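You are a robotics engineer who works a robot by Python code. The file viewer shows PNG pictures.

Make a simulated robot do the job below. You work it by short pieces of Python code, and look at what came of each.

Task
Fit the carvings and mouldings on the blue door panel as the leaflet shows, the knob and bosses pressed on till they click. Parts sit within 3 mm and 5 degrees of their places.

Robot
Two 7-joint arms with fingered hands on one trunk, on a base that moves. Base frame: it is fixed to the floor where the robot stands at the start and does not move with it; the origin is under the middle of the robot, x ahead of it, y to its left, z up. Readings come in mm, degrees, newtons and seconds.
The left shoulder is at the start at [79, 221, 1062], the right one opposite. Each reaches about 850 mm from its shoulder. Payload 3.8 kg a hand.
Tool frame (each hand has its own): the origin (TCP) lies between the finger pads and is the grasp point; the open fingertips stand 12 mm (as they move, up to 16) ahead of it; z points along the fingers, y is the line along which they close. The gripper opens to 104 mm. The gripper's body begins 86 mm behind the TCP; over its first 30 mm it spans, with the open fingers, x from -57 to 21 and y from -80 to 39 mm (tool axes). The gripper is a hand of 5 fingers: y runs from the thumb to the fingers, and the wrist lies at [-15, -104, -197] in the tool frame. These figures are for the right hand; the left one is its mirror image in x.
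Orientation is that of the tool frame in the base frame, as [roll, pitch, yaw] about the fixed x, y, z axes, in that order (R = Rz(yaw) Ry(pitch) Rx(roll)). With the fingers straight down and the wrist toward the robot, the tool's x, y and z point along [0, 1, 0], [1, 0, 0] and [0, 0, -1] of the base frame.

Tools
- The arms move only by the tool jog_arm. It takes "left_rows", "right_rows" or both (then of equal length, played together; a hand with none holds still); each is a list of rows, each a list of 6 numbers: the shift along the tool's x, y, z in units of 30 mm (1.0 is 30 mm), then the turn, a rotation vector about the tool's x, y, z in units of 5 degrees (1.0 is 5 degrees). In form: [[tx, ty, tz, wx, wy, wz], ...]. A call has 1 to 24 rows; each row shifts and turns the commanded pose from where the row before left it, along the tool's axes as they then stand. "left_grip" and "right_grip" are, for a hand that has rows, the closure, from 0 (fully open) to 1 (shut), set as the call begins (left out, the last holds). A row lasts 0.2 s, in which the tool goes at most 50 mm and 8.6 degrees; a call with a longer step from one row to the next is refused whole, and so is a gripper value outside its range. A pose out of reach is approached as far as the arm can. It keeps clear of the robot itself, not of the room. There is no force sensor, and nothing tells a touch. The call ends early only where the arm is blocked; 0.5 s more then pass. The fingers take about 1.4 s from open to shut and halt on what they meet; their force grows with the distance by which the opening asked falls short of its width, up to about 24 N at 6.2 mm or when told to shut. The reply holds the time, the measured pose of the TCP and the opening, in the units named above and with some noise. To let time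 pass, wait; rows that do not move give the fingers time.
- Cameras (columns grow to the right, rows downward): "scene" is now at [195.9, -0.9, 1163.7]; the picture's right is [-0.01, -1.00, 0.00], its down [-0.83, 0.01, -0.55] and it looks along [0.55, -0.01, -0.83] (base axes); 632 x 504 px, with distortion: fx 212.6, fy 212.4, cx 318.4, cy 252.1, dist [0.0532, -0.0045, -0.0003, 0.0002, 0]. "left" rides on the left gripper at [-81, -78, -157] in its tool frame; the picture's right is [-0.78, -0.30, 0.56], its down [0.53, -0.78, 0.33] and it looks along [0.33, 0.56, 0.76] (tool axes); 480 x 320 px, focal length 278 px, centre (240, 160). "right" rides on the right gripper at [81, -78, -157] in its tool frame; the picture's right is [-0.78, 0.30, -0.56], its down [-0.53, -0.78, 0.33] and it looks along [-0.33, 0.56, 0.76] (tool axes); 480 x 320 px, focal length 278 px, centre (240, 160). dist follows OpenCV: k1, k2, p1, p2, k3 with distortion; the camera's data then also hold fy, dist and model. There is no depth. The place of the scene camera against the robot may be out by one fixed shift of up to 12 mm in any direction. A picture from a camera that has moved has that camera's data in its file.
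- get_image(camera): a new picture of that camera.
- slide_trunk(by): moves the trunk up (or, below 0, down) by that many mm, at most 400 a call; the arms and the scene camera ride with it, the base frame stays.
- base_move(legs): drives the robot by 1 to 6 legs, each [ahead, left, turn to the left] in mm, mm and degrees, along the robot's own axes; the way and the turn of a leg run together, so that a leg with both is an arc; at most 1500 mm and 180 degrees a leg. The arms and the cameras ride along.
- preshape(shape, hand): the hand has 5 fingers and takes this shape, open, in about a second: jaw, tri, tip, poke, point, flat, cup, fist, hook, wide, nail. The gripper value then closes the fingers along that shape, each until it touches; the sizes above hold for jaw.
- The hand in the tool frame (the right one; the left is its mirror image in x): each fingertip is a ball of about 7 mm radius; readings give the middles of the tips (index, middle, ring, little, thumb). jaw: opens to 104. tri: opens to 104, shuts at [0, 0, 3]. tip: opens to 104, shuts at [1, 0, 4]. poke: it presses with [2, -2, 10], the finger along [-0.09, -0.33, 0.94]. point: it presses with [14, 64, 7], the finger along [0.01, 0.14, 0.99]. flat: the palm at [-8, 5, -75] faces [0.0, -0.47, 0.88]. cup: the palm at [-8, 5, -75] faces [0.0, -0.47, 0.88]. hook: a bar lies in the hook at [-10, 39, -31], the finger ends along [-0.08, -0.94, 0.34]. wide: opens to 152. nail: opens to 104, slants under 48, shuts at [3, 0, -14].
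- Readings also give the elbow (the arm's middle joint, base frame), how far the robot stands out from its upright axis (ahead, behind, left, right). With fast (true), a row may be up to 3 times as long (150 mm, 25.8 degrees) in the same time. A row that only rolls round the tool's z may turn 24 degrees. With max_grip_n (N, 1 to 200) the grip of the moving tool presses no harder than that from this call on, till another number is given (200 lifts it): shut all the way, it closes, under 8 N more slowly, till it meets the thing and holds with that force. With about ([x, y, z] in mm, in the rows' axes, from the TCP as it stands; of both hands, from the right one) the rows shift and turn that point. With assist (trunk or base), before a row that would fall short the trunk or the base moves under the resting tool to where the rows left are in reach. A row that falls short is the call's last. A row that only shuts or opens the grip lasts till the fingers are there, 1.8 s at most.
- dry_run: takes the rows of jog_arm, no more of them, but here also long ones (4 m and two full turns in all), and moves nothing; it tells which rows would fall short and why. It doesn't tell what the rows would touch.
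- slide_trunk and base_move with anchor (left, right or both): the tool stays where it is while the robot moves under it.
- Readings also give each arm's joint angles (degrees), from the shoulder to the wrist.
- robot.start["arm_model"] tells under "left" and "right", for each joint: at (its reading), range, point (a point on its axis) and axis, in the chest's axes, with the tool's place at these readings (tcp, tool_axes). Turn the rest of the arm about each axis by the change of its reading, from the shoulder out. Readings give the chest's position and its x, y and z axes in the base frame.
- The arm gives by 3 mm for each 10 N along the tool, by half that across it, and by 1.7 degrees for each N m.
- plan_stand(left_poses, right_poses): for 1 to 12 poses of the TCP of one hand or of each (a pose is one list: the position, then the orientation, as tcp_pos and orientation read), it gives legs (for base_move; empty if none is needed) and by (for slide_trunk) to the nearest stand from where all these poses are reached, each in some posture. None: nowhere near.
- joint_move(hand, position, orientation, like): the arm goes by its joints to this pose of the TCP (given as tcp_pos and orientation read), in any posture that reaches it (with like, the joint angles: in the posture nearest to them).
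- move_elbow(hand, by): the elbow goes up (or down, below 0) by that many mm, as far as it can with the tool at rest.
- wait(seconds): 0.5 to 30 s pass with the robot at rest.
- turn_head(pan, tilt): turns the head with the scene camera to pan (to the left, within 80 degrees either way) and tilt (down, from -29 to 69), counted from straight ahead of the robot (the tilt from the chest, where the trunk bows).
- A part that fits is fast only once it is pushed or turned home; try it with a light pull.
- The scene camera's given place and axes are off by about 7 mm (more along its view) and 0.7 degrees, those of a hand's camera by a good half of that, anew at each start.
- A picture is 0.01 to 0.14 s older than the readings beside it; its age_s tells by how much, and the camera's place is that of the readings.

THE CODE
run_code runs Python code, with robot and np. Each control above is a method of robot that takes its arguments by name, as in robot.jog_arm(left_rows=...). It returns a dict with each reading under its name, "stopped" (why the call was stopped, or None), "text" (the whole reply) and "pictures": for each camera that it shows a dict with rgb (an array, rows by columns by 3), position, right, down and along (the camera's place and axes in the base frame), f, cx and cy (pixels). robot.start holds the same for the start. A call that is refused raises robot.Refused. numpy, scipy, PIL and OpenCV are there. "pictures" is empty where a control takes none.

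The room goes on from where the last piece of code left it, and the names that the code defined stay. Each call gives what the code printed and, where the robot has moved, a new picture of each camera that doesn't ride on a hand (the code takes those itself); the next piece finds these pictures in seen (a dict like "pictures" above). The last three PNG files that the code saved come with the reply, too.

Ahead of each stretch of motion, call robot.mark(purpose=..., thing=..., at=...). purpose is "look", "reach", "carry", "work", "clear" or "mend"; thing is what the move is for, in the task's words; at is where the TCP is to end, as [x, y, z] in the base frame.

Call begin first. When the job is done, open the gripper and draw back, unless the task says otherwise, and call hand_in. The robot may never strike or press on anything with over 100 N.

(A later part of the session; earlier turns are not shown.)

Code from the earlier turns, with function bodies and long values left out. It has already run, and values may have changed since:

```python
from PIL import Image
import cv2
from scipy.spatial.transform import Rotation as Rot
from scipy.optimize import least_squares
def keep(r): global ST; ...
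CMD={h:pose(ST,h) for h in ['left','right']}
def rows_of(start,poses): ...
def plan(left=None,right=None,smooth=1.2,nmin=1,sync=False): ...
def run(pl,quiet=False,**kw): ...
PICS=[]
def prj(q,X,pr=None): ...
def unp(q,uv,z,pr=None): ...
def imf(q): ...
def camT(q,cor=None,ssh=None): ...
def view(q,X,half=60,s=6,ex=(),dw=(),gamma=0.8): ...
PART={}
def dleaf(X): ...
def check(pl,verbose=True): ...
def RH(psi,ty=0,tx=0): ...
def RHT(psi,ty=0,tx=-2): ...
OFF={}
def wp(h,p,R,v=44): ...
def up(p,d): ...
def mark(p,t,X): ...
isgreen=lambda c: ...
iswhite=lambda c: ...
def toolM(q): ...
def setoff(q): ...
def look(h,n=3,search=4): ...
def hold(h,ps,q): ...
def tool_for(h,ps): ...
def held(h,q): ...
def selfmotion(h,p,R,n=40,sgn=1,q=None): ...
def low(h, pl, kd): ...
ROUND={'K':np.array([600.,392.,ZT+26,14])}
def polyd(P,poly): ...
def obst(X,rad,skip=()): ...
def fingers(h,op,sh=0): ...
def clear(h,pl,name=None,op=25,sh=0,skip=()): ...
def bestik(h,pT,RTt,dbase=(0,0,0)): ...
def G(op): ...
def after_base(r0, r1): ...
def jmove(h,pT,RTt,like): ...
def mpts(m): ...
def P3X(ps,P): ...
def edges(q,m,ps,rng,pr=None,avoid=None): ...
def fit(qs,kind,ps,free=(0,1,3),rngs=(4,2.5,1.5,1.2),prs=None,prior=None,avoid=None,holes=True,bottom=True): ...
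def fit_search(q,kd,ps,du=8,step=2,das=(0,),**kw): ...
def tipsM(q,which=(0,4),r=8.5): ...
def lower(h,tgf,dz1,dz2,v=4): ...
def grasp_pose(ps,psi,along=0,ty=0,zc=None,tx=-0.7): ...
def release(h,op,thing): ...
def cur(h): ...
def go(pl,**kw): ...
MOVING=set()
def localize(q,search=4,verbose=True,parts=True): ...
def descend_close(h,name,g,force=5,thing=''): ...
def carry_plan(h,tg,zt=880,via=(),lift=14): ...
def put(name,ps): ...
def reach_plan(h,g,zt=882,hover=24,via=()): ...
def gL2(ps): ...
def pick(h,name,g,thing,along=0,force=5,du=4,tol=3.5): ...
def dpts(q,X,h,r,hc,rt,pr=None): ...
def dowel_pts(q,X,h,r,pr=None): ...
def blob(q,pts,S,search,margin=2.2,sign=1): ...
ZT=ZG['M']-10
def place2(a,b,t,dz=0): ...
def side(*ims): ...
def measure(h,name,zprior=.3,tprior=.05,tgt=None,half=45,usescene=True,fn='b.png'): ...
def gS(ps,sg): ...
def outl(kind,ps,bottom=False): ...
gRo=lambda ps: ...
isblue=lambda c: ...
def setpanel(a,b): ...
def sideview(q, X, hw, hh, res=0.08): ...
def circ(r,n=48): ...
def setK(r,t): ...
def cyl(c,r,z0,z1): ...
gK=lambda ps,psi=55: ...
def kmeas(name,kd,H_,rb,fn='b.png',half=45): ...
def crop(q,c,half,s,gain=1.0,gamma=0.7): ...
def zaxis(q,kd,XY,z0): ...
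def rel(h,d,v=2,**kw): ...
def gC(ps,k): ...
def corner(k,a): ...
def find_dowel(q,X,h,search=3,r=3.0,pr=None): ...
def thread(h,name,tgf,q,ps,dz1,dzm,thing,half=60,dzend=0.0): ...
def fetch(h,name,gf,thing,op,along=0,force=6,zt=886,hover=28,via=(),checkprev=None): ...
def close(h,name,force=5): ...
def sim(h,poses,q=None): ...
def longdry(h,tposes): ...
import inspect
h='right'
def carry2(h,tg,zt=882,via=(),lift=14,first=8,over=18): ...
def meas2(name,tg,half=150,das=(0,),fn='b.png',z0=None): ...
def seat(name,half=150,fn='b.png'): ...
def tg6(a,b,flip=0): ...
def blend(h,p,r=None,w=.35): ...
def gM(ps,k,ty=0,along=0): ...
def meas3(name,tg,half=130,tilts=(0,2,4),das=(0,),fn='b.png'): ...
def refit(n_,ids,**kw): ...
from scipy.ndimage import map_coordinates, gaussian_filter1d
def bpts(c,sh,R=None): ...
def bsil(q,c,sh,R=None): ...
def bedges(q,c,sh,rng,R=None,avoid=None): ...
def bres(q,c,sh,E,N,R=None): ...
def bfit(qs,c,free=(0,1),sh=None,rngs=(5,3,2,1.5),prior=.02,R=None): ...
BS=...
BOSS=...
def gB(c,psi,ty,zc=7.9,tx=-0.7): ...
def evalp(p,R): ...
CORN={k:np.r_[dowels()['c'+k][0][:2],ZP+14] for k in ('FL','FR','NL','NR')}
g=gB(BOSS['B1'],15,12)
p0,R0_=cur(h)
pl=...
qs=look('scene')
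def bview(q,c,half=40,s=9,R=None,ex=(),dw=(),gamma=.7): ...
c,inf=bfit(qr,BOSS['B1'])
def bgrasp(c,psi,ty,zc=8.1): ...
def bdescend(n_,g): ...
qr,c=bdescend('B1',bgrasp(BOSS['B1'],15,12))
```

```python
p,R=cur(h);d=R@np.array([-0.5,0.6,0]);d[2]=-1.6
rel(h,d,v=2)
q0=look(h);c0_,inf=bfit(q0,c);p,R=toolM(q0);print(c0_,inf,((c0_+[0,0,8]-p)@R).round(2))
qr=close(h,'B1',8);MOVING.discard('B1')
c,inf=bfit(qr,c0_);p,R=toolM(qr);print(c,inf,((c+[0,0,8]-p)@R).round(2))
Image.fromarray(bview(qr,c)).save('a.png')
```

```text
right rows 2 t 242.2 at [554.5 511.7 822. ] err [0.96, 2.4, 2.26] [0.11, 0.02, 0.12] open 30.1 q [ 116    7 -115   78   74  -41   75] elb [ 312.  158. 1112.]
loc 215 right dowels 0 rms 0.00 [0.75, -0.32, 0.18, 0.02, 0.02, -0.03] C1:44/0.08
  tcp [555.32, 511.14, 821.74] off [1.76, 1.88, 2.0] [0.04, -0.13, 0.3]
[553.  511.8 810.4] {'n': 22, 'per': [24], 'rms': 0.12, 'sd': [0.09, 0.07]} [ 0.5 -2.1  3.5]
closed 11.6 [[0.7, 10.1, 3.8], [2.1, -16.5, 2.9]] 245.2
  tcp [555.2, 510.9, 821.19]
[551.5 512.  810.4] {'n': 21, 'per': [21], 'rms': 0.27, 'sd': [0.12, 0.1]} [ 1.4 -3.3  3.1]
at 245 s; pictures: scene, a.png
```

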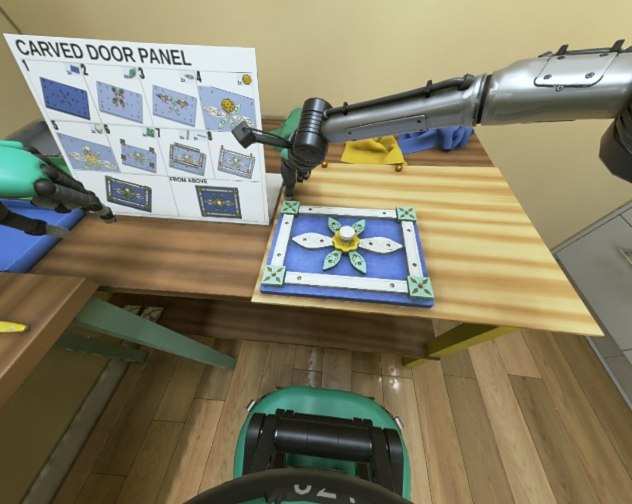

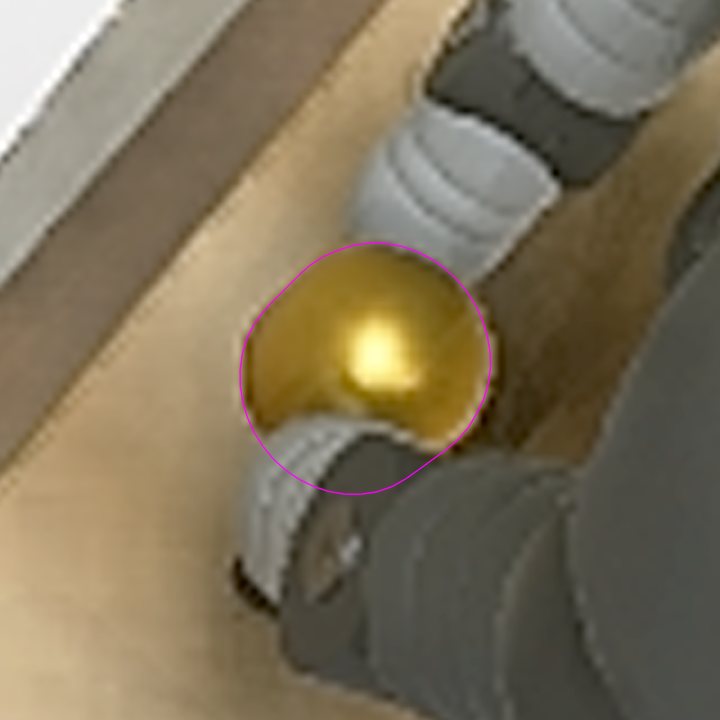

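```python
def bedges(q,c,sh,rng,R=None,avoid=None):
    P,N=bsil(q,c,sh,R);I=imf(q);ts=np.arange(-rng-2.5,rng+2.51,0.25);G_=P[:,None]+ts[None,:,None]*N[:,None]
    C=np.stack([map_coordinates(I[...,k],[G_[...,1],G_[...,0]],order=1,mode='nearest') for k in range(3)],-1)
    if C.max()<=2: C=C*255
    sat=(C[...,0]-C[...,2])/(C[...,0]+C[...,2]+20);B=C[...,2];Y=C@[.3,.59,.11]
    gs=-gaussian_filter1d(sat,3,axis=1,order=1)*4;gb=gaussian_filter1d(B,2,axis=1,order=1)*4;gy=gaussian_filter1d(Y,2,axis=1,order=1)*4
    m=np.abs(ts)<=rng;E=np.zeros((len(P),2));ok=np.zeros(len(P),bool);hh,ww=I.shape[:2]
    for i in range(len(P)):
        j=np.argmax(np.where(m,gs[i],-9));k0,k1=max(0,j-10),min(len(ts)-1,j+10)
        sin_,sout=sat[i,k0:j-5].mean(),sat[i,j+6:k1+1].mean();db=B[i,j+6:k1+1].mean()-B[i,k0:j-5].mean();dy=Y[i,j+6:k1+1].mean()-Y[i,k0:j-5].mean()
        if not(sin_>0.45 and sin_-sout>0.15): continue
        if db>38: g_=gb[i]
        elif dy<-30: g_=-gy[i]
        else: continue
        a,b=max(1,j-5),min(len(ts)-2,j+7);k=a+np.argmax(g_[a:b]);y0,y1,y2=g_[k-1:k+2];d=0.5*(y0-y2)/(y0-2*y1+y2) if y0-2*y1+y2<0 else 0
        E[i]=P[i]+N[i]*(ts[k]+0.25*np.clip(d,-1,1));ok[i]=2<E[i,0]<ww-3 and 2<E[i,1]<hh-3
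        if avoid is not None and ok[i]: ok[i]=not avoid[int(round(E[i,1])),int(round(E[i,0]))]
    return E,N,ok
def thumbmask(q,r=8.5):
    p,R=toolM(q);t=np.array(q['st']['right_fingertips'])[4];M=np.zeros(q['rgb'].shape[:2],np.uint8)
    for d,rr in (([0,0,0],r),([0,-3,-8],r+1),([0,-7,-16],r+2)):
        X=p+R@(t+d);uv=prj(q,X);cv2.circle(M,(int(round(uv[0])),int(round(uv[1]))),int(round(278*rr/np.linalg.norm(X-camT(q)[0]))),1,-1)
    return M>0
def BR(x): return Rot.from_rotvec(np.radians([x[3],x[4],0])).as_matrix()
def bbot(x): return x[:3]-BR(x)@[0,0,7.5]
def bfit5(qs,x0,prior=(.05,.05,.5,.05,.05),rngs=(3,2,1.5,1.2),use_av=True):
    # x: point on the axis 7.5 mm over the bottom, lean about u and v (deg)
    qs=qs if isinstance(qs,list) else [qs];x=np.array(x0,float);av=[thumbmask(q) if q['cam']=='right' and use_av else None for q in qs]
    for rng in rngs:
        Es=[bedges(q,bbot(x),BS,rng*(.6 if q['cam']=='scene' else 1),BR(x),a) for q,a in zip(qs,av)]
        def f(y): return np.concatenate([(bres(q,bbot(y),BS,E[ok],N[ok],BR(y))-0.08)*(.5 if q['cam']=='scene' else 1) for q,(E,N,ok) in zip(qs,Es)]+[(y-x0)*prior])
        o=least_squares(f,x,loss='cauchy',f_scale=max(.3,rng/5),diff_step=None,x_scale=[1,1,1,5,5]);x=o.x
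    r=o.fun[:-5];inl=np.abs(r)<.6
    return x,dict(n=int(inl.sum()),per=[int(e[2].sum()) for e in Es],rms=round(float(np.sqrt((r[inl]**2).mean())),2) if inl.any() else 9,sd=(np.sqrt(np.diag(np.linalg.pinv(o.jac.T@o.jac)))*.3).round(2).tolist()),Es
def bview5(q,x,Es=None,half=36,s=10,**kw):
    A=bview(q,bbot(x),half,s,BR(x),**kw);x0,y0=prj(q,bbot(x)+[0,0,5]).round().astype(int)-half
    if Es is not None:
        for e in Es[0][Es[2]]: cv2.circle(A,tuple(np.int32((e-[x0,y0]+.5)*s-.5).tolist()),2,(0,255,0),-1)
    return A
x,inf,Es=bfit5(qr,np.r_[c+[0,0,7.5],0,0],prior=np.array([.05,.05,1,.02,.02]));print(x.round(2).tolist(),inf,bbot(x))
xa,inf,Esa=bfit5(q0,np.r_[c0_+[0,0,7.5],0,0],prior=np.array([.05,.05,1,.02,.02]));print(xa.round(2).tolist(),inf,bbot(xa))
side(bview5(qr,x,Es[0]),bview5(q0,xa,Esa[0])).save('a.png')
```

```text
[551.69, 511.82, 817.93, 2.92, 1.28] {'n': 27, 'per': [27], 'rms': 0.19, 'sd': [0.27, 0.12, 0.31, 1.52, 4.32]} [551.5 512.2 810.4]
[553.22, 511.72, 817.93, 1.41, 3.7] {'n': 35, 'per': [35], 'rms': 0.16, 'sd': [0.27, 0.09, 0.3, 1.18, 3.7]} [552.7 511.9 810.4]
at 245 s; pictures: a.png
```

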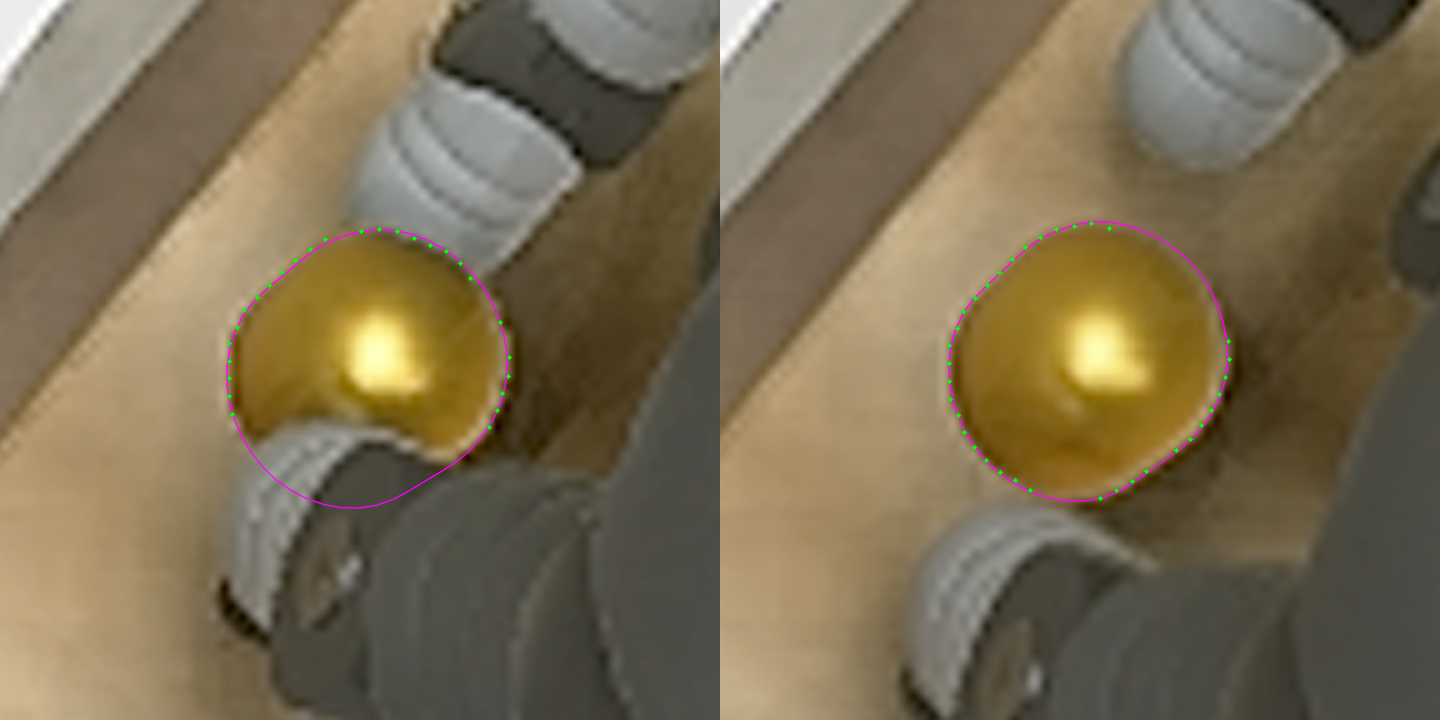

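```python
BH={}
def bhold(x,q,w=1.0):
    p,R=toolM(q);BH['a']=(x[:3]-p)@R;BH['ax']=Rot.from_rotvec(np.radians([x[3]*w,x[4]*w,0])).as_matrix()[:,2]@R
def bheld(q):
    p,R=toolM(q);ax=R@BH['ax'];return np.r_[p+R@BH['a'],-np.degrees(np.arcsin(ax[1])),np.degrees(np.arcsin(ax[0]))]
def btool(k,dz,R,b=(0,0)):
    # bottom centre of the boss over corner dowel k, dz over the block's top
    return CORN[k]+[b[0],b[1],dz]+R@BH['ax']*7.5-R@BH['a'],R
def bmeas(k,pz=.6,pt=.06,dzs=(0,),fn='b.png'):
    q=look(h);s=look('scene');pr=bheld(q);best=None
    for dz in dzs:
        r=bfit5(q,pr+[0,0,dz,0,0],prior=np.array([.05,.05,pz,pt,pt]))
        if best is None or r[1]['n']>best[1]['n']: best=r
    x,inf,Es=best;p,R=toolM(q);t=np.array(ST[h+'_fingertips'])[[0,4]]
    print('tips',t.tolist(),'mid',(p+R@t.mean(0)).round(2).tolist(),ST[h+'_opening']);print('pred',pr.round(2).tolist());print('meas',x.round(2).tolist(),inf);print('bottom - seat',(bbot(x)-CORN[k]).round(2).tolist())
    side(bview5(q,x,Es[0],half=45,s=8,dw=['c'+k],ex=outl('C',PART[CB[k]])),bview5(s,x,None,half=18,s=20,dw=['c'+k])).save(fn);return q,s,x
CB={'FL':'C1','FR':'C2','NL':'C3','NR':'C4'}
bhold(x,qr,0.3);del ROUND['B1']
Rb=cur(h)[1];p0=cur(h)[0]
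OFF[h]=(np.array([1.5,2.0,1.0]),OFF[h][1]);p0=cur(h)[0]
t=btool('FL',12.5,Rb);print(t[0])
pl=plan(right=[wp(h,up(p0,14),Rb,10),wp(h,np.r_[p0[:2]+[-8,-5],876],Rb,25),wp(h,np.r_[t[0][:2]+[3,0],880],Rb,30),wp(h,t[0],Rb,8)]);check(pl);clear(h,pl,op=14,sh=-3)
mark('carry','boss',btool('FL',0,Rb)[0]);go(pl)
qr,qs,x=bmeas('FL')
```

```text
[486.8 489.3 865.6]
right rows 9 leaflet [34, 34, 31, 29, 37, 38, 39, 39, 39] ik err 0 margin 33 [ 99.  21. -87. 100.  55. -67.  75.]
hands apart [190, 191, 195, 201, 197, 193, 192, 191, 191]
right clear panel:19 panel:20 C1:23 C1:26 cFL:24 cFL:18 cFL:15 cFL:10 cFL:9
right rows 9 t 247.5 at [485.6 489.6 864.1] err [0.31, 2.26, -0.55] [0.13, -0.07, 0.2] open 11.7 q [ 125   16 -114  100   70  -47   87] elb [ 298.  112. 1160.]
loc 217 right dowels 0 rms 0.00 [0.79, -0.92, 0.3, 0.04, 0.05, 0.03] ML1:61/0.15 C1:57/0.16
  tcp [487.46, 489.11, 865.38] off [2.17, 1.79, 0.73] [0.13, -0.25, 0.3]
loc 218 scene dowels 0 rms 0.00 [0.13, -0.44, 0.11, 0.03, 0.07, -0.02] L1:86/0.15 L2:70/0.10 L3:67/0.11 L4:81/0.10 S1:138/0.12 S2:138/0.19 MS2:183/0.15 ML1:215/0.19 ML2:216/0.17 C1:74/0.28 C3:108/0.12 R:59/0.18
tips [[1.4, 11.2, 4.6], [2.1, -16.5, 2.9]] mid [484.3, 490.87, 862.05] 11.7
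pred [483.96, 490.03, 862.12, 0.98, 0.29]
meas [484.48, 490.14, 862.15, -1.67, 0.24] {'n': 23, 'per': [26], 'rms': 0.24, 'sd': [0.36, 0.19, 0.5, 2.27, 4.47]}
bottom - seat [1.21, -0.43, 12.26]
at 248 s; pictures: scene, b.png
```

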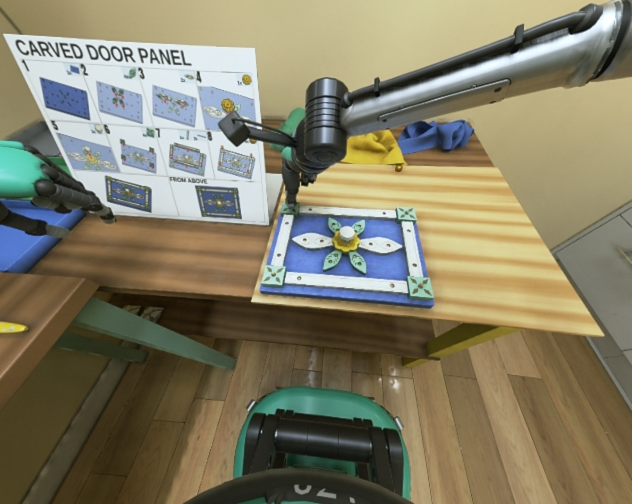

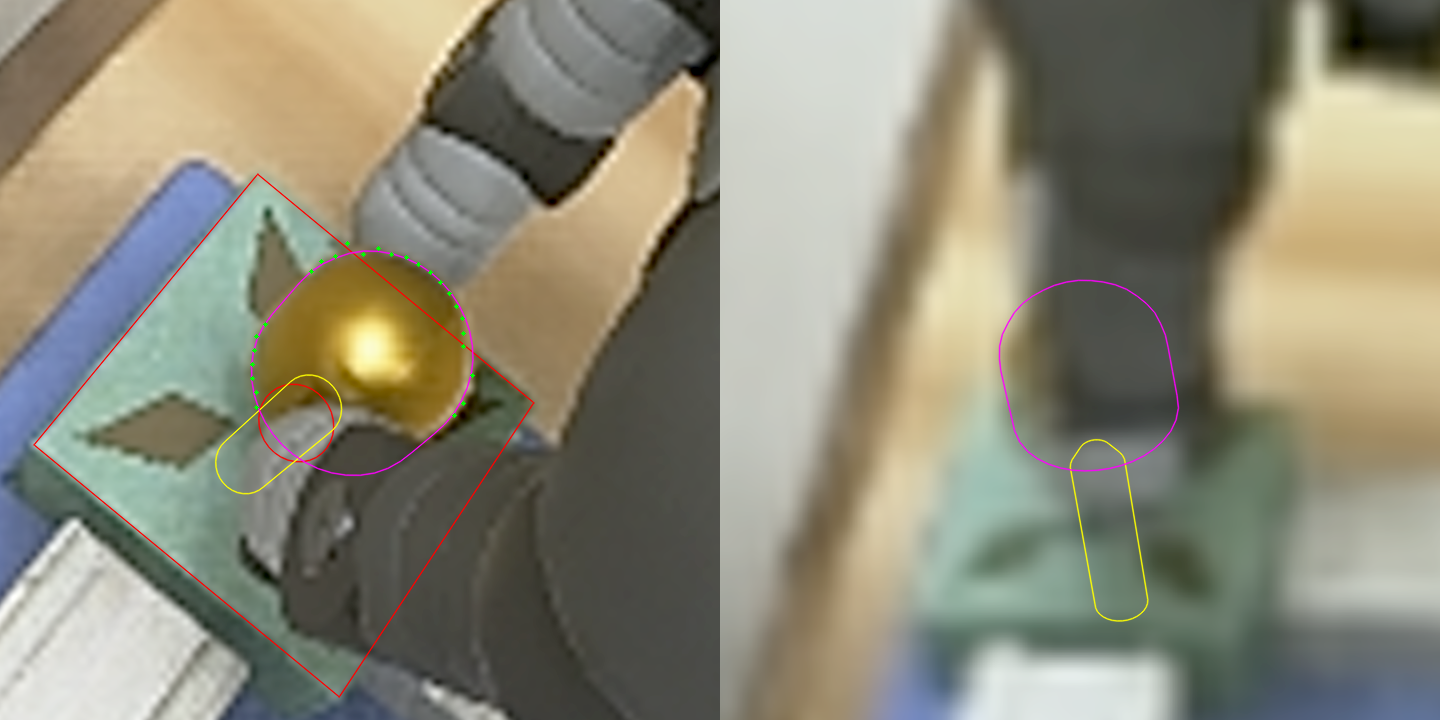

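```python
xb=x.copy();xb[:2]=[484.35,490.35];bhold(xb,qr,0.0)
blend(h,[1.7,2.0,0.7],[0,-.2,.25],w=.3)
Rb=cur(h)[1]
t1=btool('FL',10.5,Rb);t2=btool('FL',3.8,Rb)
run(plan(right=[wp(h,*t1,1.4),wp(h,*t2,2.5)],smooth=0.6))
qr,qs,x=bmeas('FL',dzs=(0,1.5,3))
```

```text
right rows 5 t 248.9 at [484.9 490.2 857. ] err [0.53, 2.89, 0.8] [0.13, -0.07, 0.2] open 11.7 q [ 124   16 -115  100   68  -47   88] elb [ 298.  113. 1155.]
loc 219 right dowels 0 rms 0.00 [1.01, -0.44, -0.25, 0.03, 0.06, -0.06] ML1:53/0.20 C1:39/0.10
  tcp [486.35, 489.16, 856.56] off [2.02, 1.89, 0.35] [0.11, -0.22, 0.31]
loc 220 scene dowels 0 rms 0.00 [0.11, -0.5, 0.18, 0.02, 0.07, -0.03] L1:87/0.16 L2:71/0.11 L3:67/0.10 L4:81/0.13 S1:138/0.13 S2:138/0.19 MS2:183/0.15 ML1:213/0.18 ML2:216/0.17 C1:56/0.37 C3:107/0.13 R:59/0.20
tips [[1.4, 11.2, 4.6], [2.1, -16.5, 2.9]] mid [483.19, 490.92, 853.23] 11.7
pred [483.23, 490.4, 853.32, -0.02, 0.03]
meas [482.33, 490.14, 854.86, 3.41, 0.55] {'n': 22, 'per': [23], 'rms': 0.22, 'sd': [0.35, 0.14, 0.5, 1.56, 3.98]}
bottom - seat [-0.98, 0.23, 4.98]
at 249 s; pictures: scene, b.png
```

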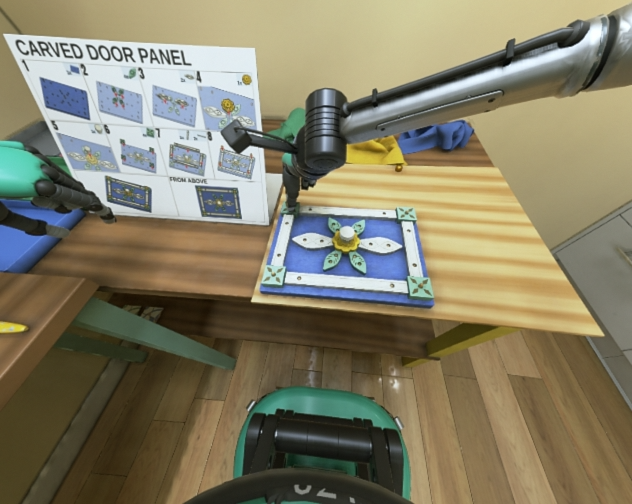

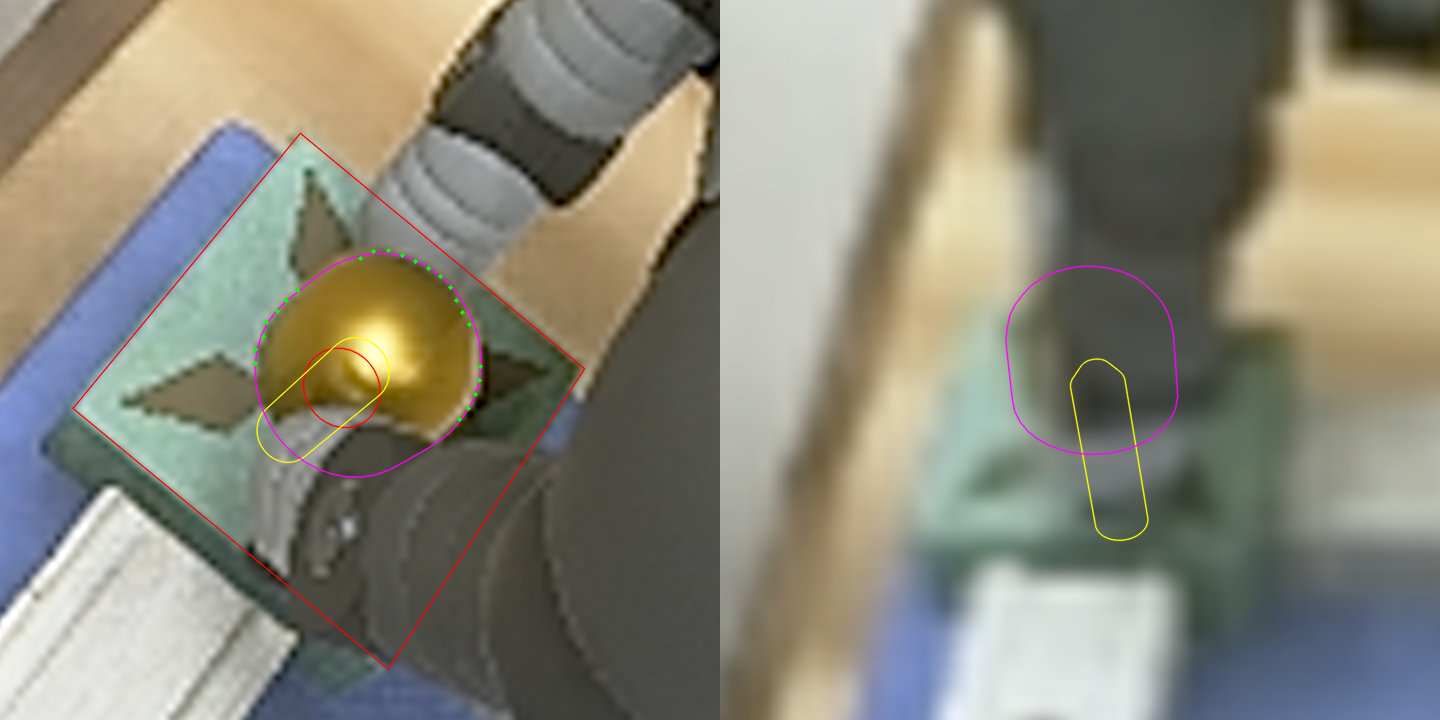

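```python
def bz(q,k,z0=1.0):
    x,inf,Es=bfit5(q,np.r_[CORN[k]+[0,0,7.5+z0],0,0],prior=np.array([1.2,1.2,.02,.5,.5]),rngs=(4,3,2,1.5,1.2));return x,inf,Es
def bcheck(k,fn='b.png'):
    q=look(h);x,inf,Es=bz(q,k);p,R=toolM(q);t=np.array(ST[h+'_fingertips'])[[0,4]]
    print('  boss - seat',(bbot(x)-CORN[k]).round(2).tolist(),inf['n'],inf['rms'],'tips over block',((p+t@R.T)[:,2]-CORN[k][2]).round(1).tolist(),t.tolist(),ST[h+'_opening'])
    return q,bview5(q,x,Es[0],half=40,s=7,ex=outl('C',PART[CB[k]])[:1])
off0=OFF[h]
mark('work','boss',cur(h)[0]+[0,0,-3.4])
rel(h,[0,0,-8],v=2.2)
q1,A1=bcheck('FL');Image.fromarray(A1).save('b.png')
```

```text
right rows 5 t 250.4 at [485.3 489.3 854.6] err [0.97, 1.98, 6.4] [0.23, -0.05, 0.2] open 12.2 q [ 124   16 -115  100   68  -47   88] elb [ 300.  116. 1151.]
loc 221 right dowels 0 rms 0.00 [2.31, -0.42, -0.02, 0.03, 0.13, -0.05] ML1:54/0.17 C1:37/0.11
  tcp [485.34, 489.08, 854.83] off [1.01, 1.81, 6.62] [0.25, -0.12, 0.4]
  boss - seat [-0.17, -0.15, 1.38] 22 0.23 tips over block [8.4, 9.2] [[1.4, 11.2, 4.6], [0.5, -16.4, 3.2]] 12.2
at 250 s; pictures: scene, b.png
```

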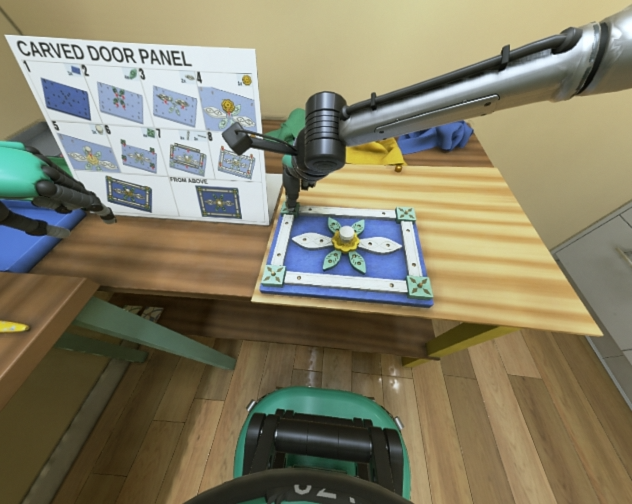

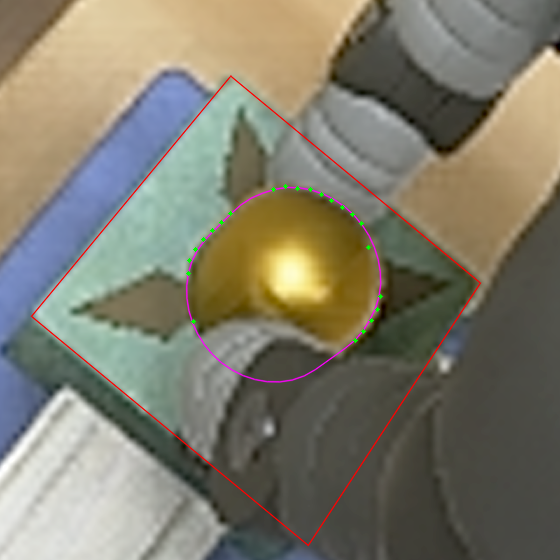

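```python
mark('work','boss',cur(h)[0]+[0,0,3])
rel(h,[0,0,9],v=3)
q2,A2=bcheck('FL');side(A1,A2).save('b.png');print(bheld(q2)[:3]-[0,0,7.5]-CORN['FL'])
```

```text
right rows 4 t 251.7 at [485.4 489.  857.9] err [1.08, 1.7, 0.7] [0.13, -0.07, 0.2] open 11.0 q [ 124   16 -114  100   68  -47   88] elb [ 298.  112. 1153.]
loc 222 right dowels 0 rms 0.00 [1.39, 0.15, -0.22, -0.01, 0.08, -0.04] ML1:54/0.13 C1:39/0.11
  tcp [485.95, 488.91, 858.43] off [1.62, 1.63, 1.23] [0.02, -0.25, 0.27]
  boss - seat [-0.17, -0.17, 5.07] 24 0.24 tips over block [12.0, 12.8] [[1.4, 11.2, 4.6], [0.5, -16.4, 3.2]] 11.0
[-0.4 -0.2  5.3]
at 252 s; pictures: scene, b.png
```

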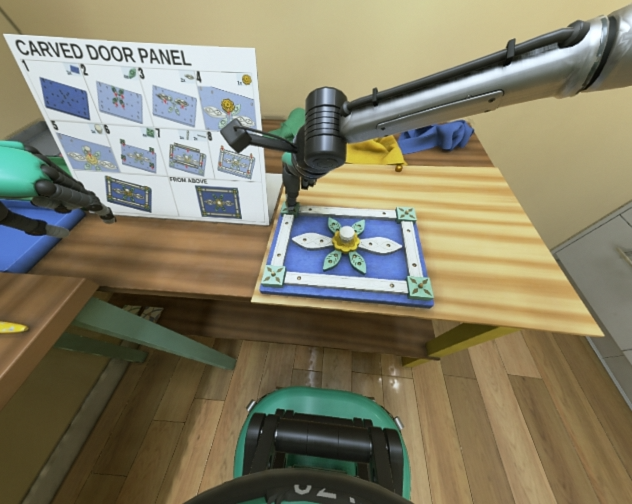

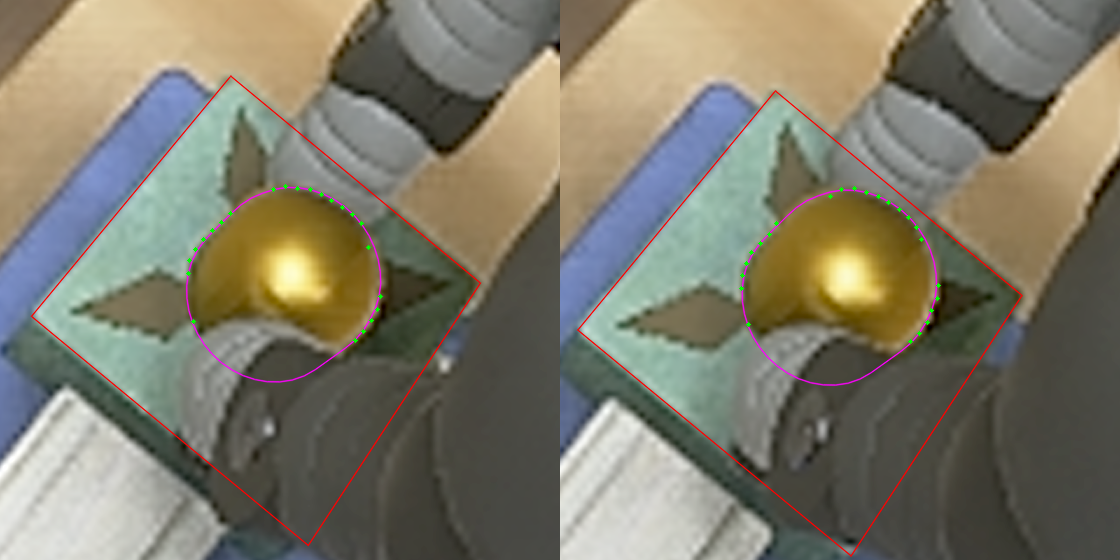

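```python
mark('mend','boss',cur(h)[0])
keep(robot.jog_arm(right_rows=[[0]*6],right_grip=G(25)));print(ST['right_opening'],ST['t'])
q3,A3=bcheck('FL')
x,inf,Es=bfit5(q3,np.r_[CORN['FL']+[0,0,9],0,0],prior=np.array([1.2,1.2,.02,.05,.05]));print(x,inf)
side(A1,A2,A3).save('b.png')
```

```text
24.6 253.6
loc 223 right dowels 0 rms 0.00 [1.33, 0.22, 0.09, -0.01, 0.07, -0.07] ML1:47/0.12 C1:45/0.11
  tcp [486.12, 489.07, 857.87] off [1.79, 1.8, 0.67] [0.01, -0.24, 0.31]
  boss - seat [-0.11, -0.37, 2.29] 25 0.21 tips over block [10.6, 11.8] [[-0.5, 20.6, 5.1], [0.2, -21.2, 3.5]] 24.6
[483.2 489.8 852.2   2.2   1. ] {'n': 25, 'per': [27], 'rms': 0.17, 'sd': [0.25, 0.15, 0.52, 1.59, 3.58]}
at 254 s; pictures: scene, b.png
```

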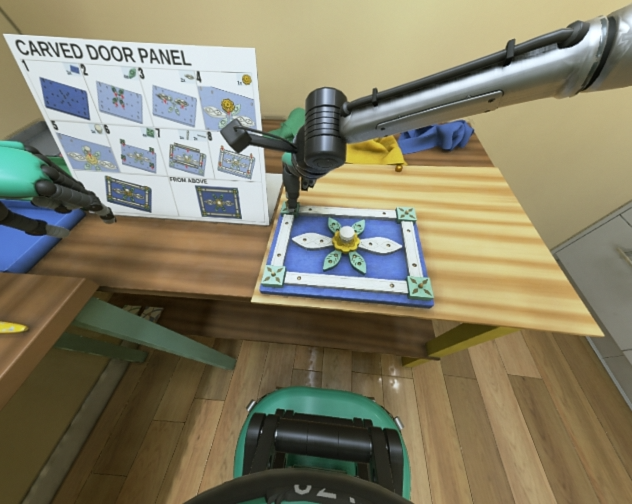

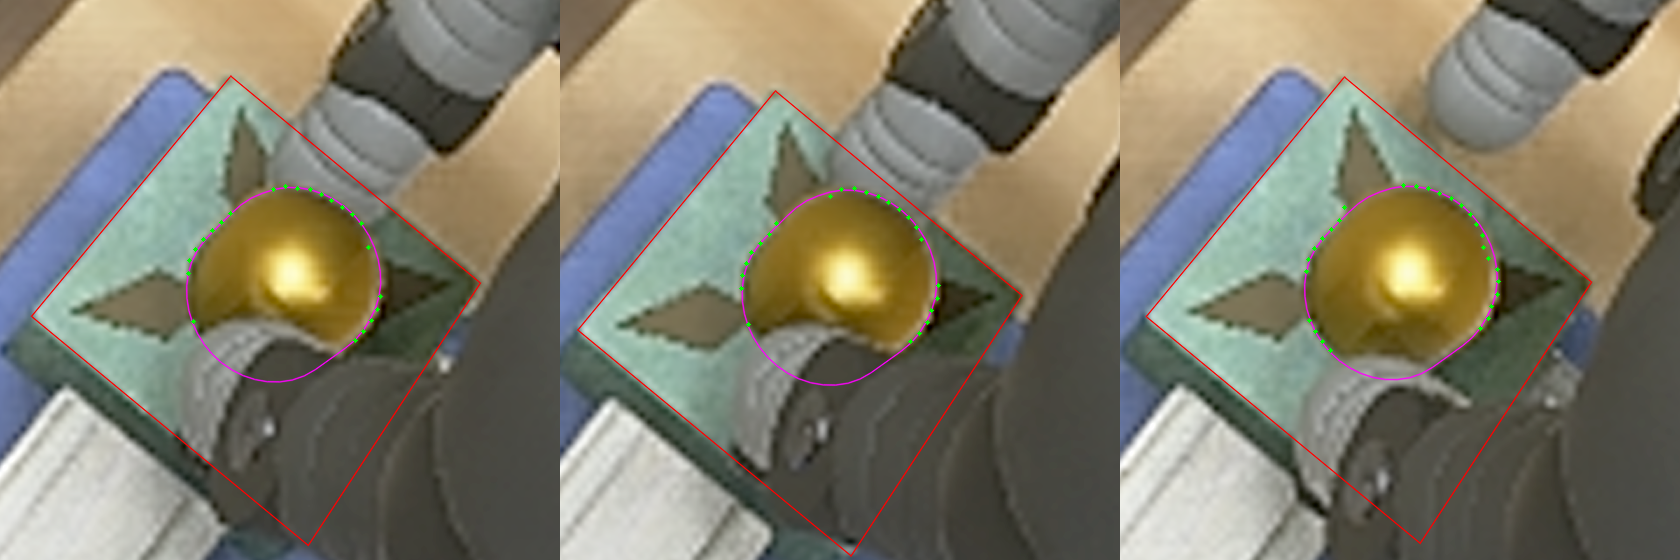

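```python
p,R=CMD[h]
run(plan(right=[(p+[0,0,1.0],R,2)],smooth=.5),right_grip=1.0,max_grip_n=8)
keep(robot.jog_arm(right_rows=[[0]*6],right_grip=1.0));print(ST['right_opening'],ST['t'])
q4,A4=bcheck('FL')
mark('work','boss',cur(h)[0]+[0,0,-2])
assert ST['right_opening']>7
rel(h,[0,0,-7],v=2.2)
q5,A5=bcheck('FL');side(A3,A4,A5).save('b.png')
```

```text
right rows 1 t 254.3 at [485.6 490.3 858.9] err [1.32, 3.07, 0.7] [0.13, -0.07, 0.2] open 14.4 q [ 124   16 -114  100   68  -47   88] elb [ 298.  112. 1153.]
14.2 255.0
loc 224 right dowels 0 rms 0.00 [1.4, -0.32, 0.07, 0.02, 0.08, -0.04] ML1:53/0.14 C1:43/0.13
  tcp [485.95, 489.07, 859.73] off [1.62, 1.8, 1.53] [0.09, -0.24, 0.31]
  boss - seat [-0.04, -0.33, 1.58] 21 0.33 tips over block [15.4, 13.7] [[0.5, 10.0, 2.2], [0.3, -16.1, 3.6]] 14.2
right rows 4 t 256.3 at [485.8 490.  854.1] err [1.46, 2.69, 2.9] [0.37, -0.21, 0.25] open 12.6 q [ 123   16 -115  100   67  -46   88] elb [ 296.  115. 1155.]
loc 225 right dowels 0 rms 0.00 [1.58, -0.84, 0.09, 0.05, 0.09, -0.08] ML1:52/0.17 C1:42/0.14
  tcp [486.21, 488.94, 855.41] off [1.88, 1.66, 4.21] [0.21, -0.34, 0.25]
  boss - seat [-0.0, -0.4, 0.31] 23 0.24 tips over block [9.7, 9.3] [[0.6, 11.3, 3.7], [0.3, -16.1, 3.6]] 12.6
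at 256 s; pictures: scene, b.png
```

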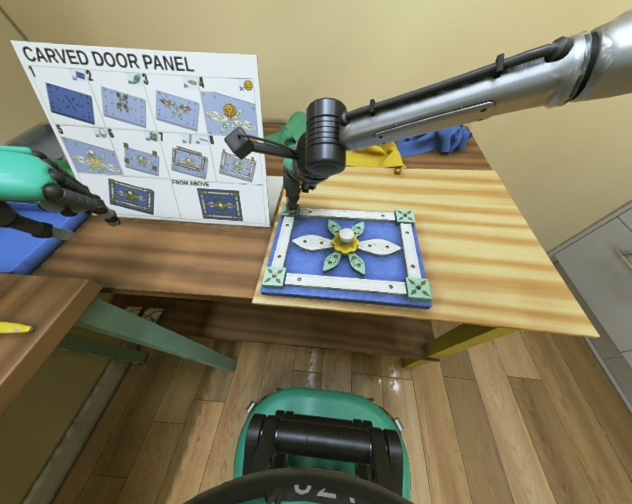

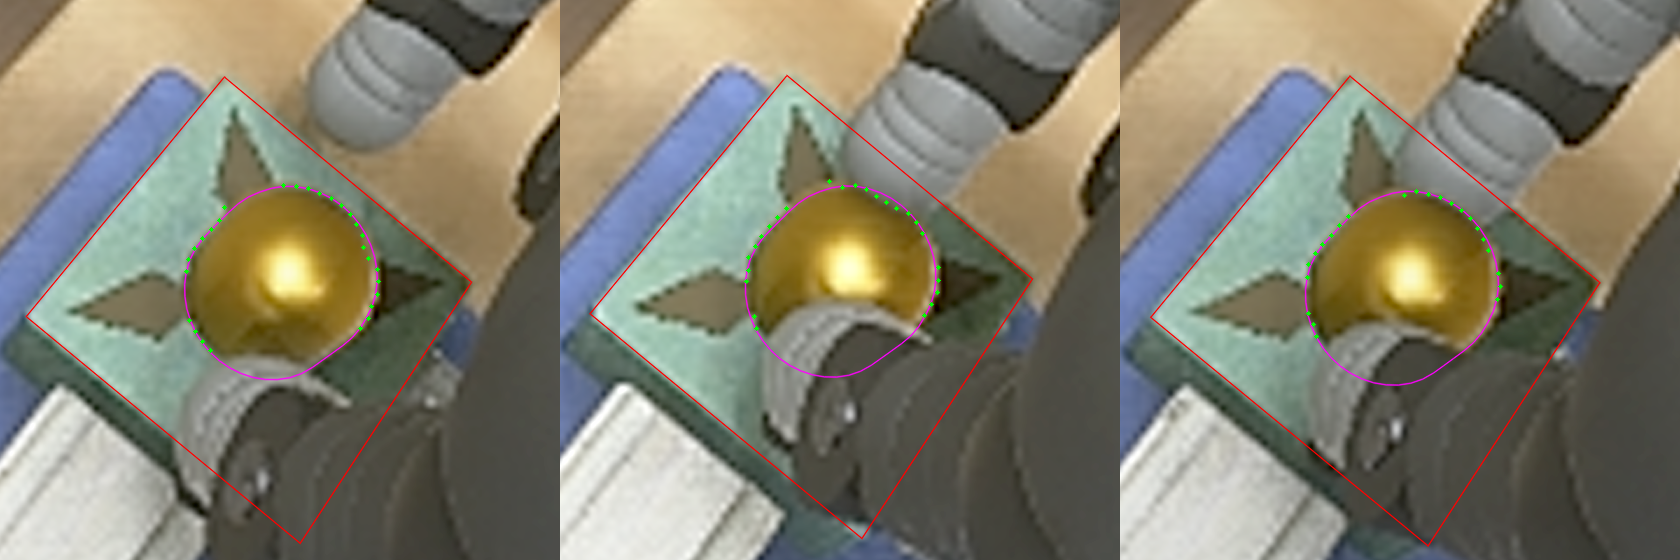

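```python
p,R=CMD[h]
run(plan(right=[(p+[0,0,-1.5],R,2)],smooth=.5),quiet=True)
rel(h,[0,0,7.2],v=2.6)
q6,A6=bcheck('FL');side(A4,A5,A6).save('b.png')
```

```text
right rows 4 t 257.9 at [484.6 488.8 856.9] err [0.29, 1.52, -0.0] [0.06, -0.19, 0.27] open 13.8 q [ 123   16 -115  100   68  -47   88] elb [ 298.  111. 1159.]
loc 226 right dowels 0 rms 0.00 [1.07, -1.79, 0.25, 0.1, 0.06, -0.04] ML1:52/0.16 C1:44/0.12
  tcp [486.01, 488.56, 857.09] off [1.68, 1.29, 0.18] [0.06, -0.22, 0.27]
  boss - seat [-0.07, -0.56, -0.04] 23 0.27 tips over block [11.3, 11.0] [[0.6, 11.3, 3.7], [0.3, -16.1, 3.6]] 13.8
at 258 s; pictures: scene, b.png
```

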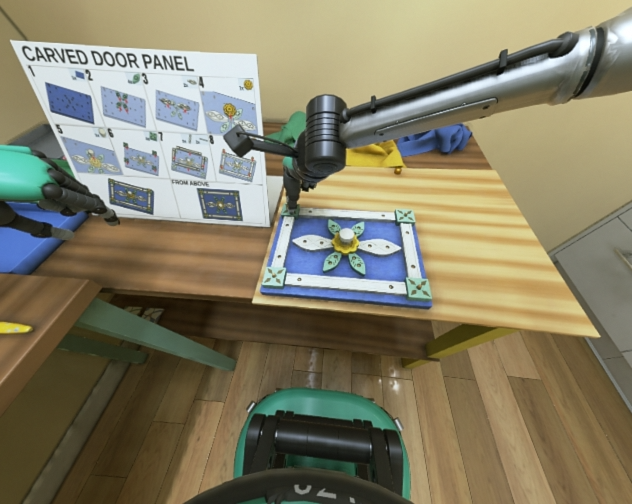

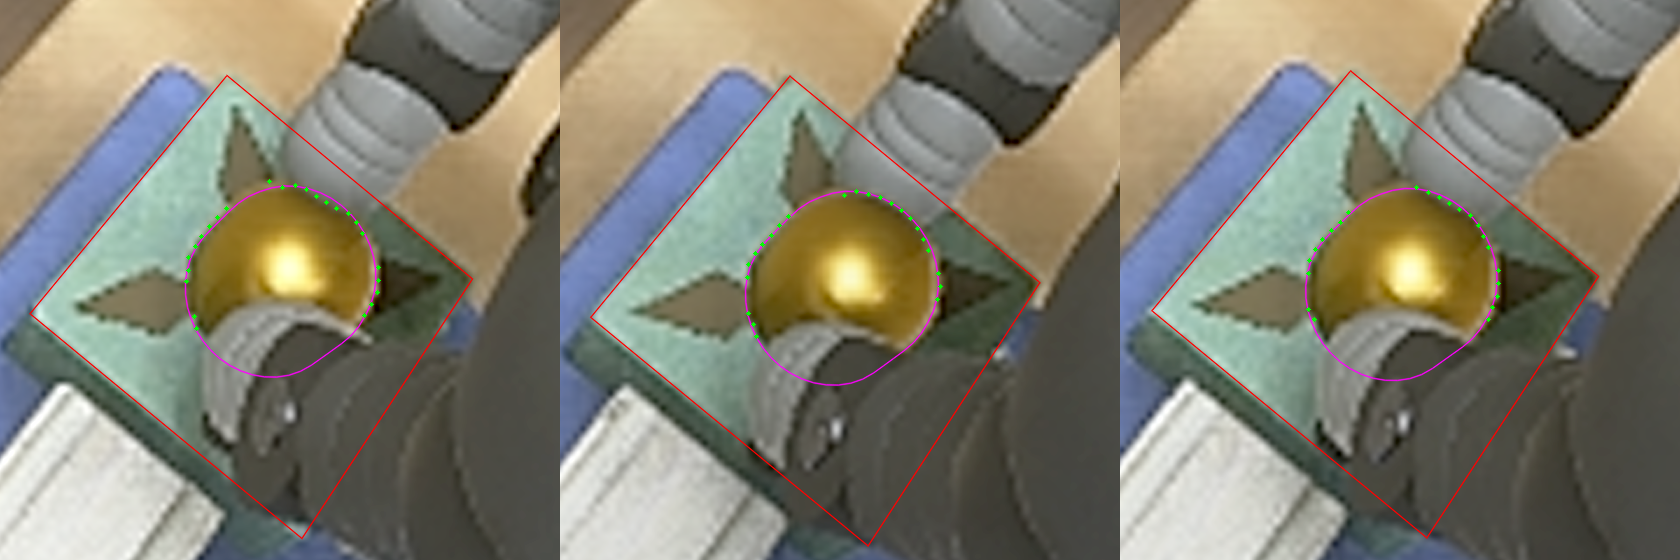

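```python
ROUND['bFL']=np.r_[CORN['FL'][:2],CORN['FL'][2]+14.6,9]
release(h,32,'boss')
q7,A7=bcheck('FL');Image.fromarray(A7).save('b.png')
OFF[h]=(np.array([1.5,1.9,0.9]),Rot.from_rotvec(np.radians([0.05,-.2,.25])).as_matrix())
for psi,ty in ((60,-10),(65,-12),(70,-14),(75,-16),(70,-10)):
    print(psi,ty,[np.round(evalp(*gB(BOSS['B2']+[0,0,dz],psi,ty,10.8))[:3]).tolist()+[evalp(*gB(BOSS['B2']+[0,0,dz],psi,ty,10.8))[3][3].round()] for dz in (0,24)])
g=bgrasp(BOSS['B2'],68,-12,10.8);p0,R0_=cur(h)
pl=plan(right=[wp(h,up(p0,14),R0_,14),wp(h,p0+[8,-8,28],R0_,30),wp(h,[560,445,876],RHT(45,0,-.7)),wp(h,[630,468,864],g[1]),wp(h,up(g[0],24),g[1],22)])
check(pl);clear(h,pl,op=32)
print(robot.dry_run(right_rows=rows_of(CMD[h],pl[h]))['text'])
```

```text
open 31.7 259.6
loc 227 right dowels 0 rms 0.00 [1.02, -1.71, 0.3, 0.1, 0.05, -0.07] ML1:48/0.14 C1:52/0.14
  tcp [486.4, 488.71, 856.56] off [2.07, 1.43, -0.34] [0.01, -0.24, 0.31]
  boss - seat [-0.08, -0.4, 0.65] 32 0.23 tips over block [10.4, 11.1] [[0.1, 23.1, 4.2], [-0.1, -25.0, 2.8]] 31.7
60 -10 [[26.0, 0.0, 13.0, np.float64(29.0)], [34.0, 0.0, 14.0, np.float64(30.0)]]
65 -12 [[34.0, 0.0, 13.0, np.float64(29.0)], [39.0, 0.0, 14.0, np.float64(30.0)]]
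70 -14 [[43.0, 0.0, 14.0, np.float64(29.0)], [38.0, 0.0, 15.0, np.float64(31.0)]]
75 -16 [[47.0, 0.0, 14.0, np.float64(29.0)], [37.0, 0.0, 15.0, np.float64(31.0)]]
70 -10 [[45.0, 1.0, 5.0, np.float64(11.0)], [44.0, 0.0, 5.0, np.float64(11.0)]]
right rows 13 leaflet [39, 43, 50, 58, 59, 61, 59, 53, 51, 52, 49, 41, 40] ik err 0 margin 12 [ 98. -11. -78.  26.  88. -53. -40.]
hands apart [191, 198, 213, 228, 244, 259, 270, 275, 282, 288, 278, 266, 262]
right clear bFL:4 bFL:5 bFL:14 bFL:21 bFL:32 ML1:38 panel:49 B2:59 B2:43 B2:30 B2:21 B2:17 B2:17
every row is in reach
right fingertips at the last pose, as now bent (base frame): [[803.0, 272.0, 844.0], [783.0, 253.0, 897.0], [791.0, 241.0, 908.0], [798.0, 234.0, 917.0], [771.0, 237.0, 845.0]]
at 260 s; pictures: scene, b.png
```

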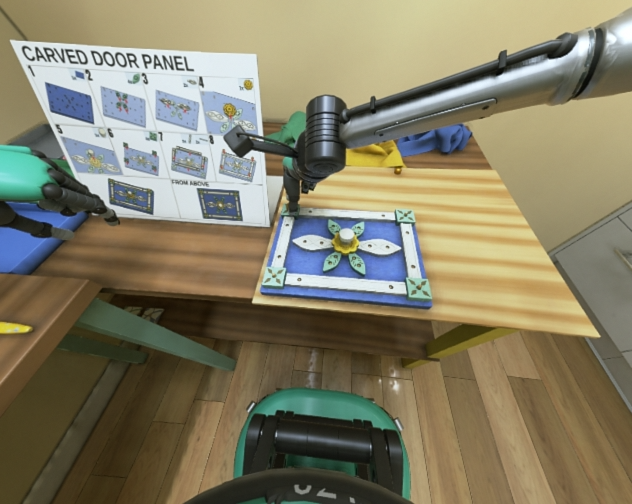

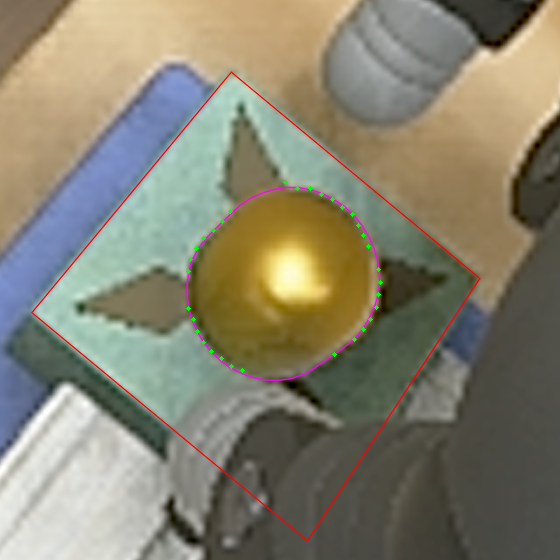

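```python
g=bgrasp(BOSS['B2'],68,-14,10.8)
pl=plan(right=[wp(h,up(p0,14),R0_,14),wp(h,p0+[8,-8,28],R0_,30),wp(h,[560,445,876],RHT(45,-2,-.7)),wp(h,[630,470,864],g[1]),wp(h,up(g[0],22),g[1],22)])
check(pl);mark('reach','boss',g[0]);go(pl)
qr=look(h);qs=look('scene')
c,inf=bfit(qr,BOSS['B2']);print(c,inf,BOSS['B2'])
side(bview(qr,c),cv2.resize(qr['rgb'],None,fx=2.25,fy=2.25)).save('a.png')
```

```text
right rows 13 leaflet [39, 43, 50, 57, 57, 59, 57, 50, 48, 49, 45, 38, 37] ik err 0 margin 15 [ 97.  -8. -78.  32.  85. -52. -36.]
hands apart [191, 198, 212, 225, 239, 253, 264, 269, 276, 282, 273, 262, 258]
right rows 13 t 262.7 at [650.1 513.4 846.2] err [2.33, 3.37, 0.36] [0.04, 0.02, 0.23] open 31.7 q [104  -8 -96  32 104 -48 -36] elb [ 308.  234. 1059.]
loc: nothing seen
  tcp [648.81, 513.23, 846.01] off [1.08, 3.19, 0.17] [-0.02, 0.16, 0.42]
loc 229 scene dowels 0 rms 0.00 [0.4, -0.44, 0.09, 0.01, 0.08, -0.03] L1:85/0.12 L2:68/0.13 L3:67/0.15 L4:82/0.13 S1:137/0.10 S2:138/0.25 MS2:184/0.17 ML1:216/0.14 ML2:216/0.15 C1:82/0.22 C3:104/0.12 R:62/0.17
[648.9 512.2 810.4] {'n': 31, 'per': [31], 'rms': 0.14, 'sd': [0.09, 0.07]} [649.5 510.8 810.4]
at 263 s; pictures: scene, a.png
```

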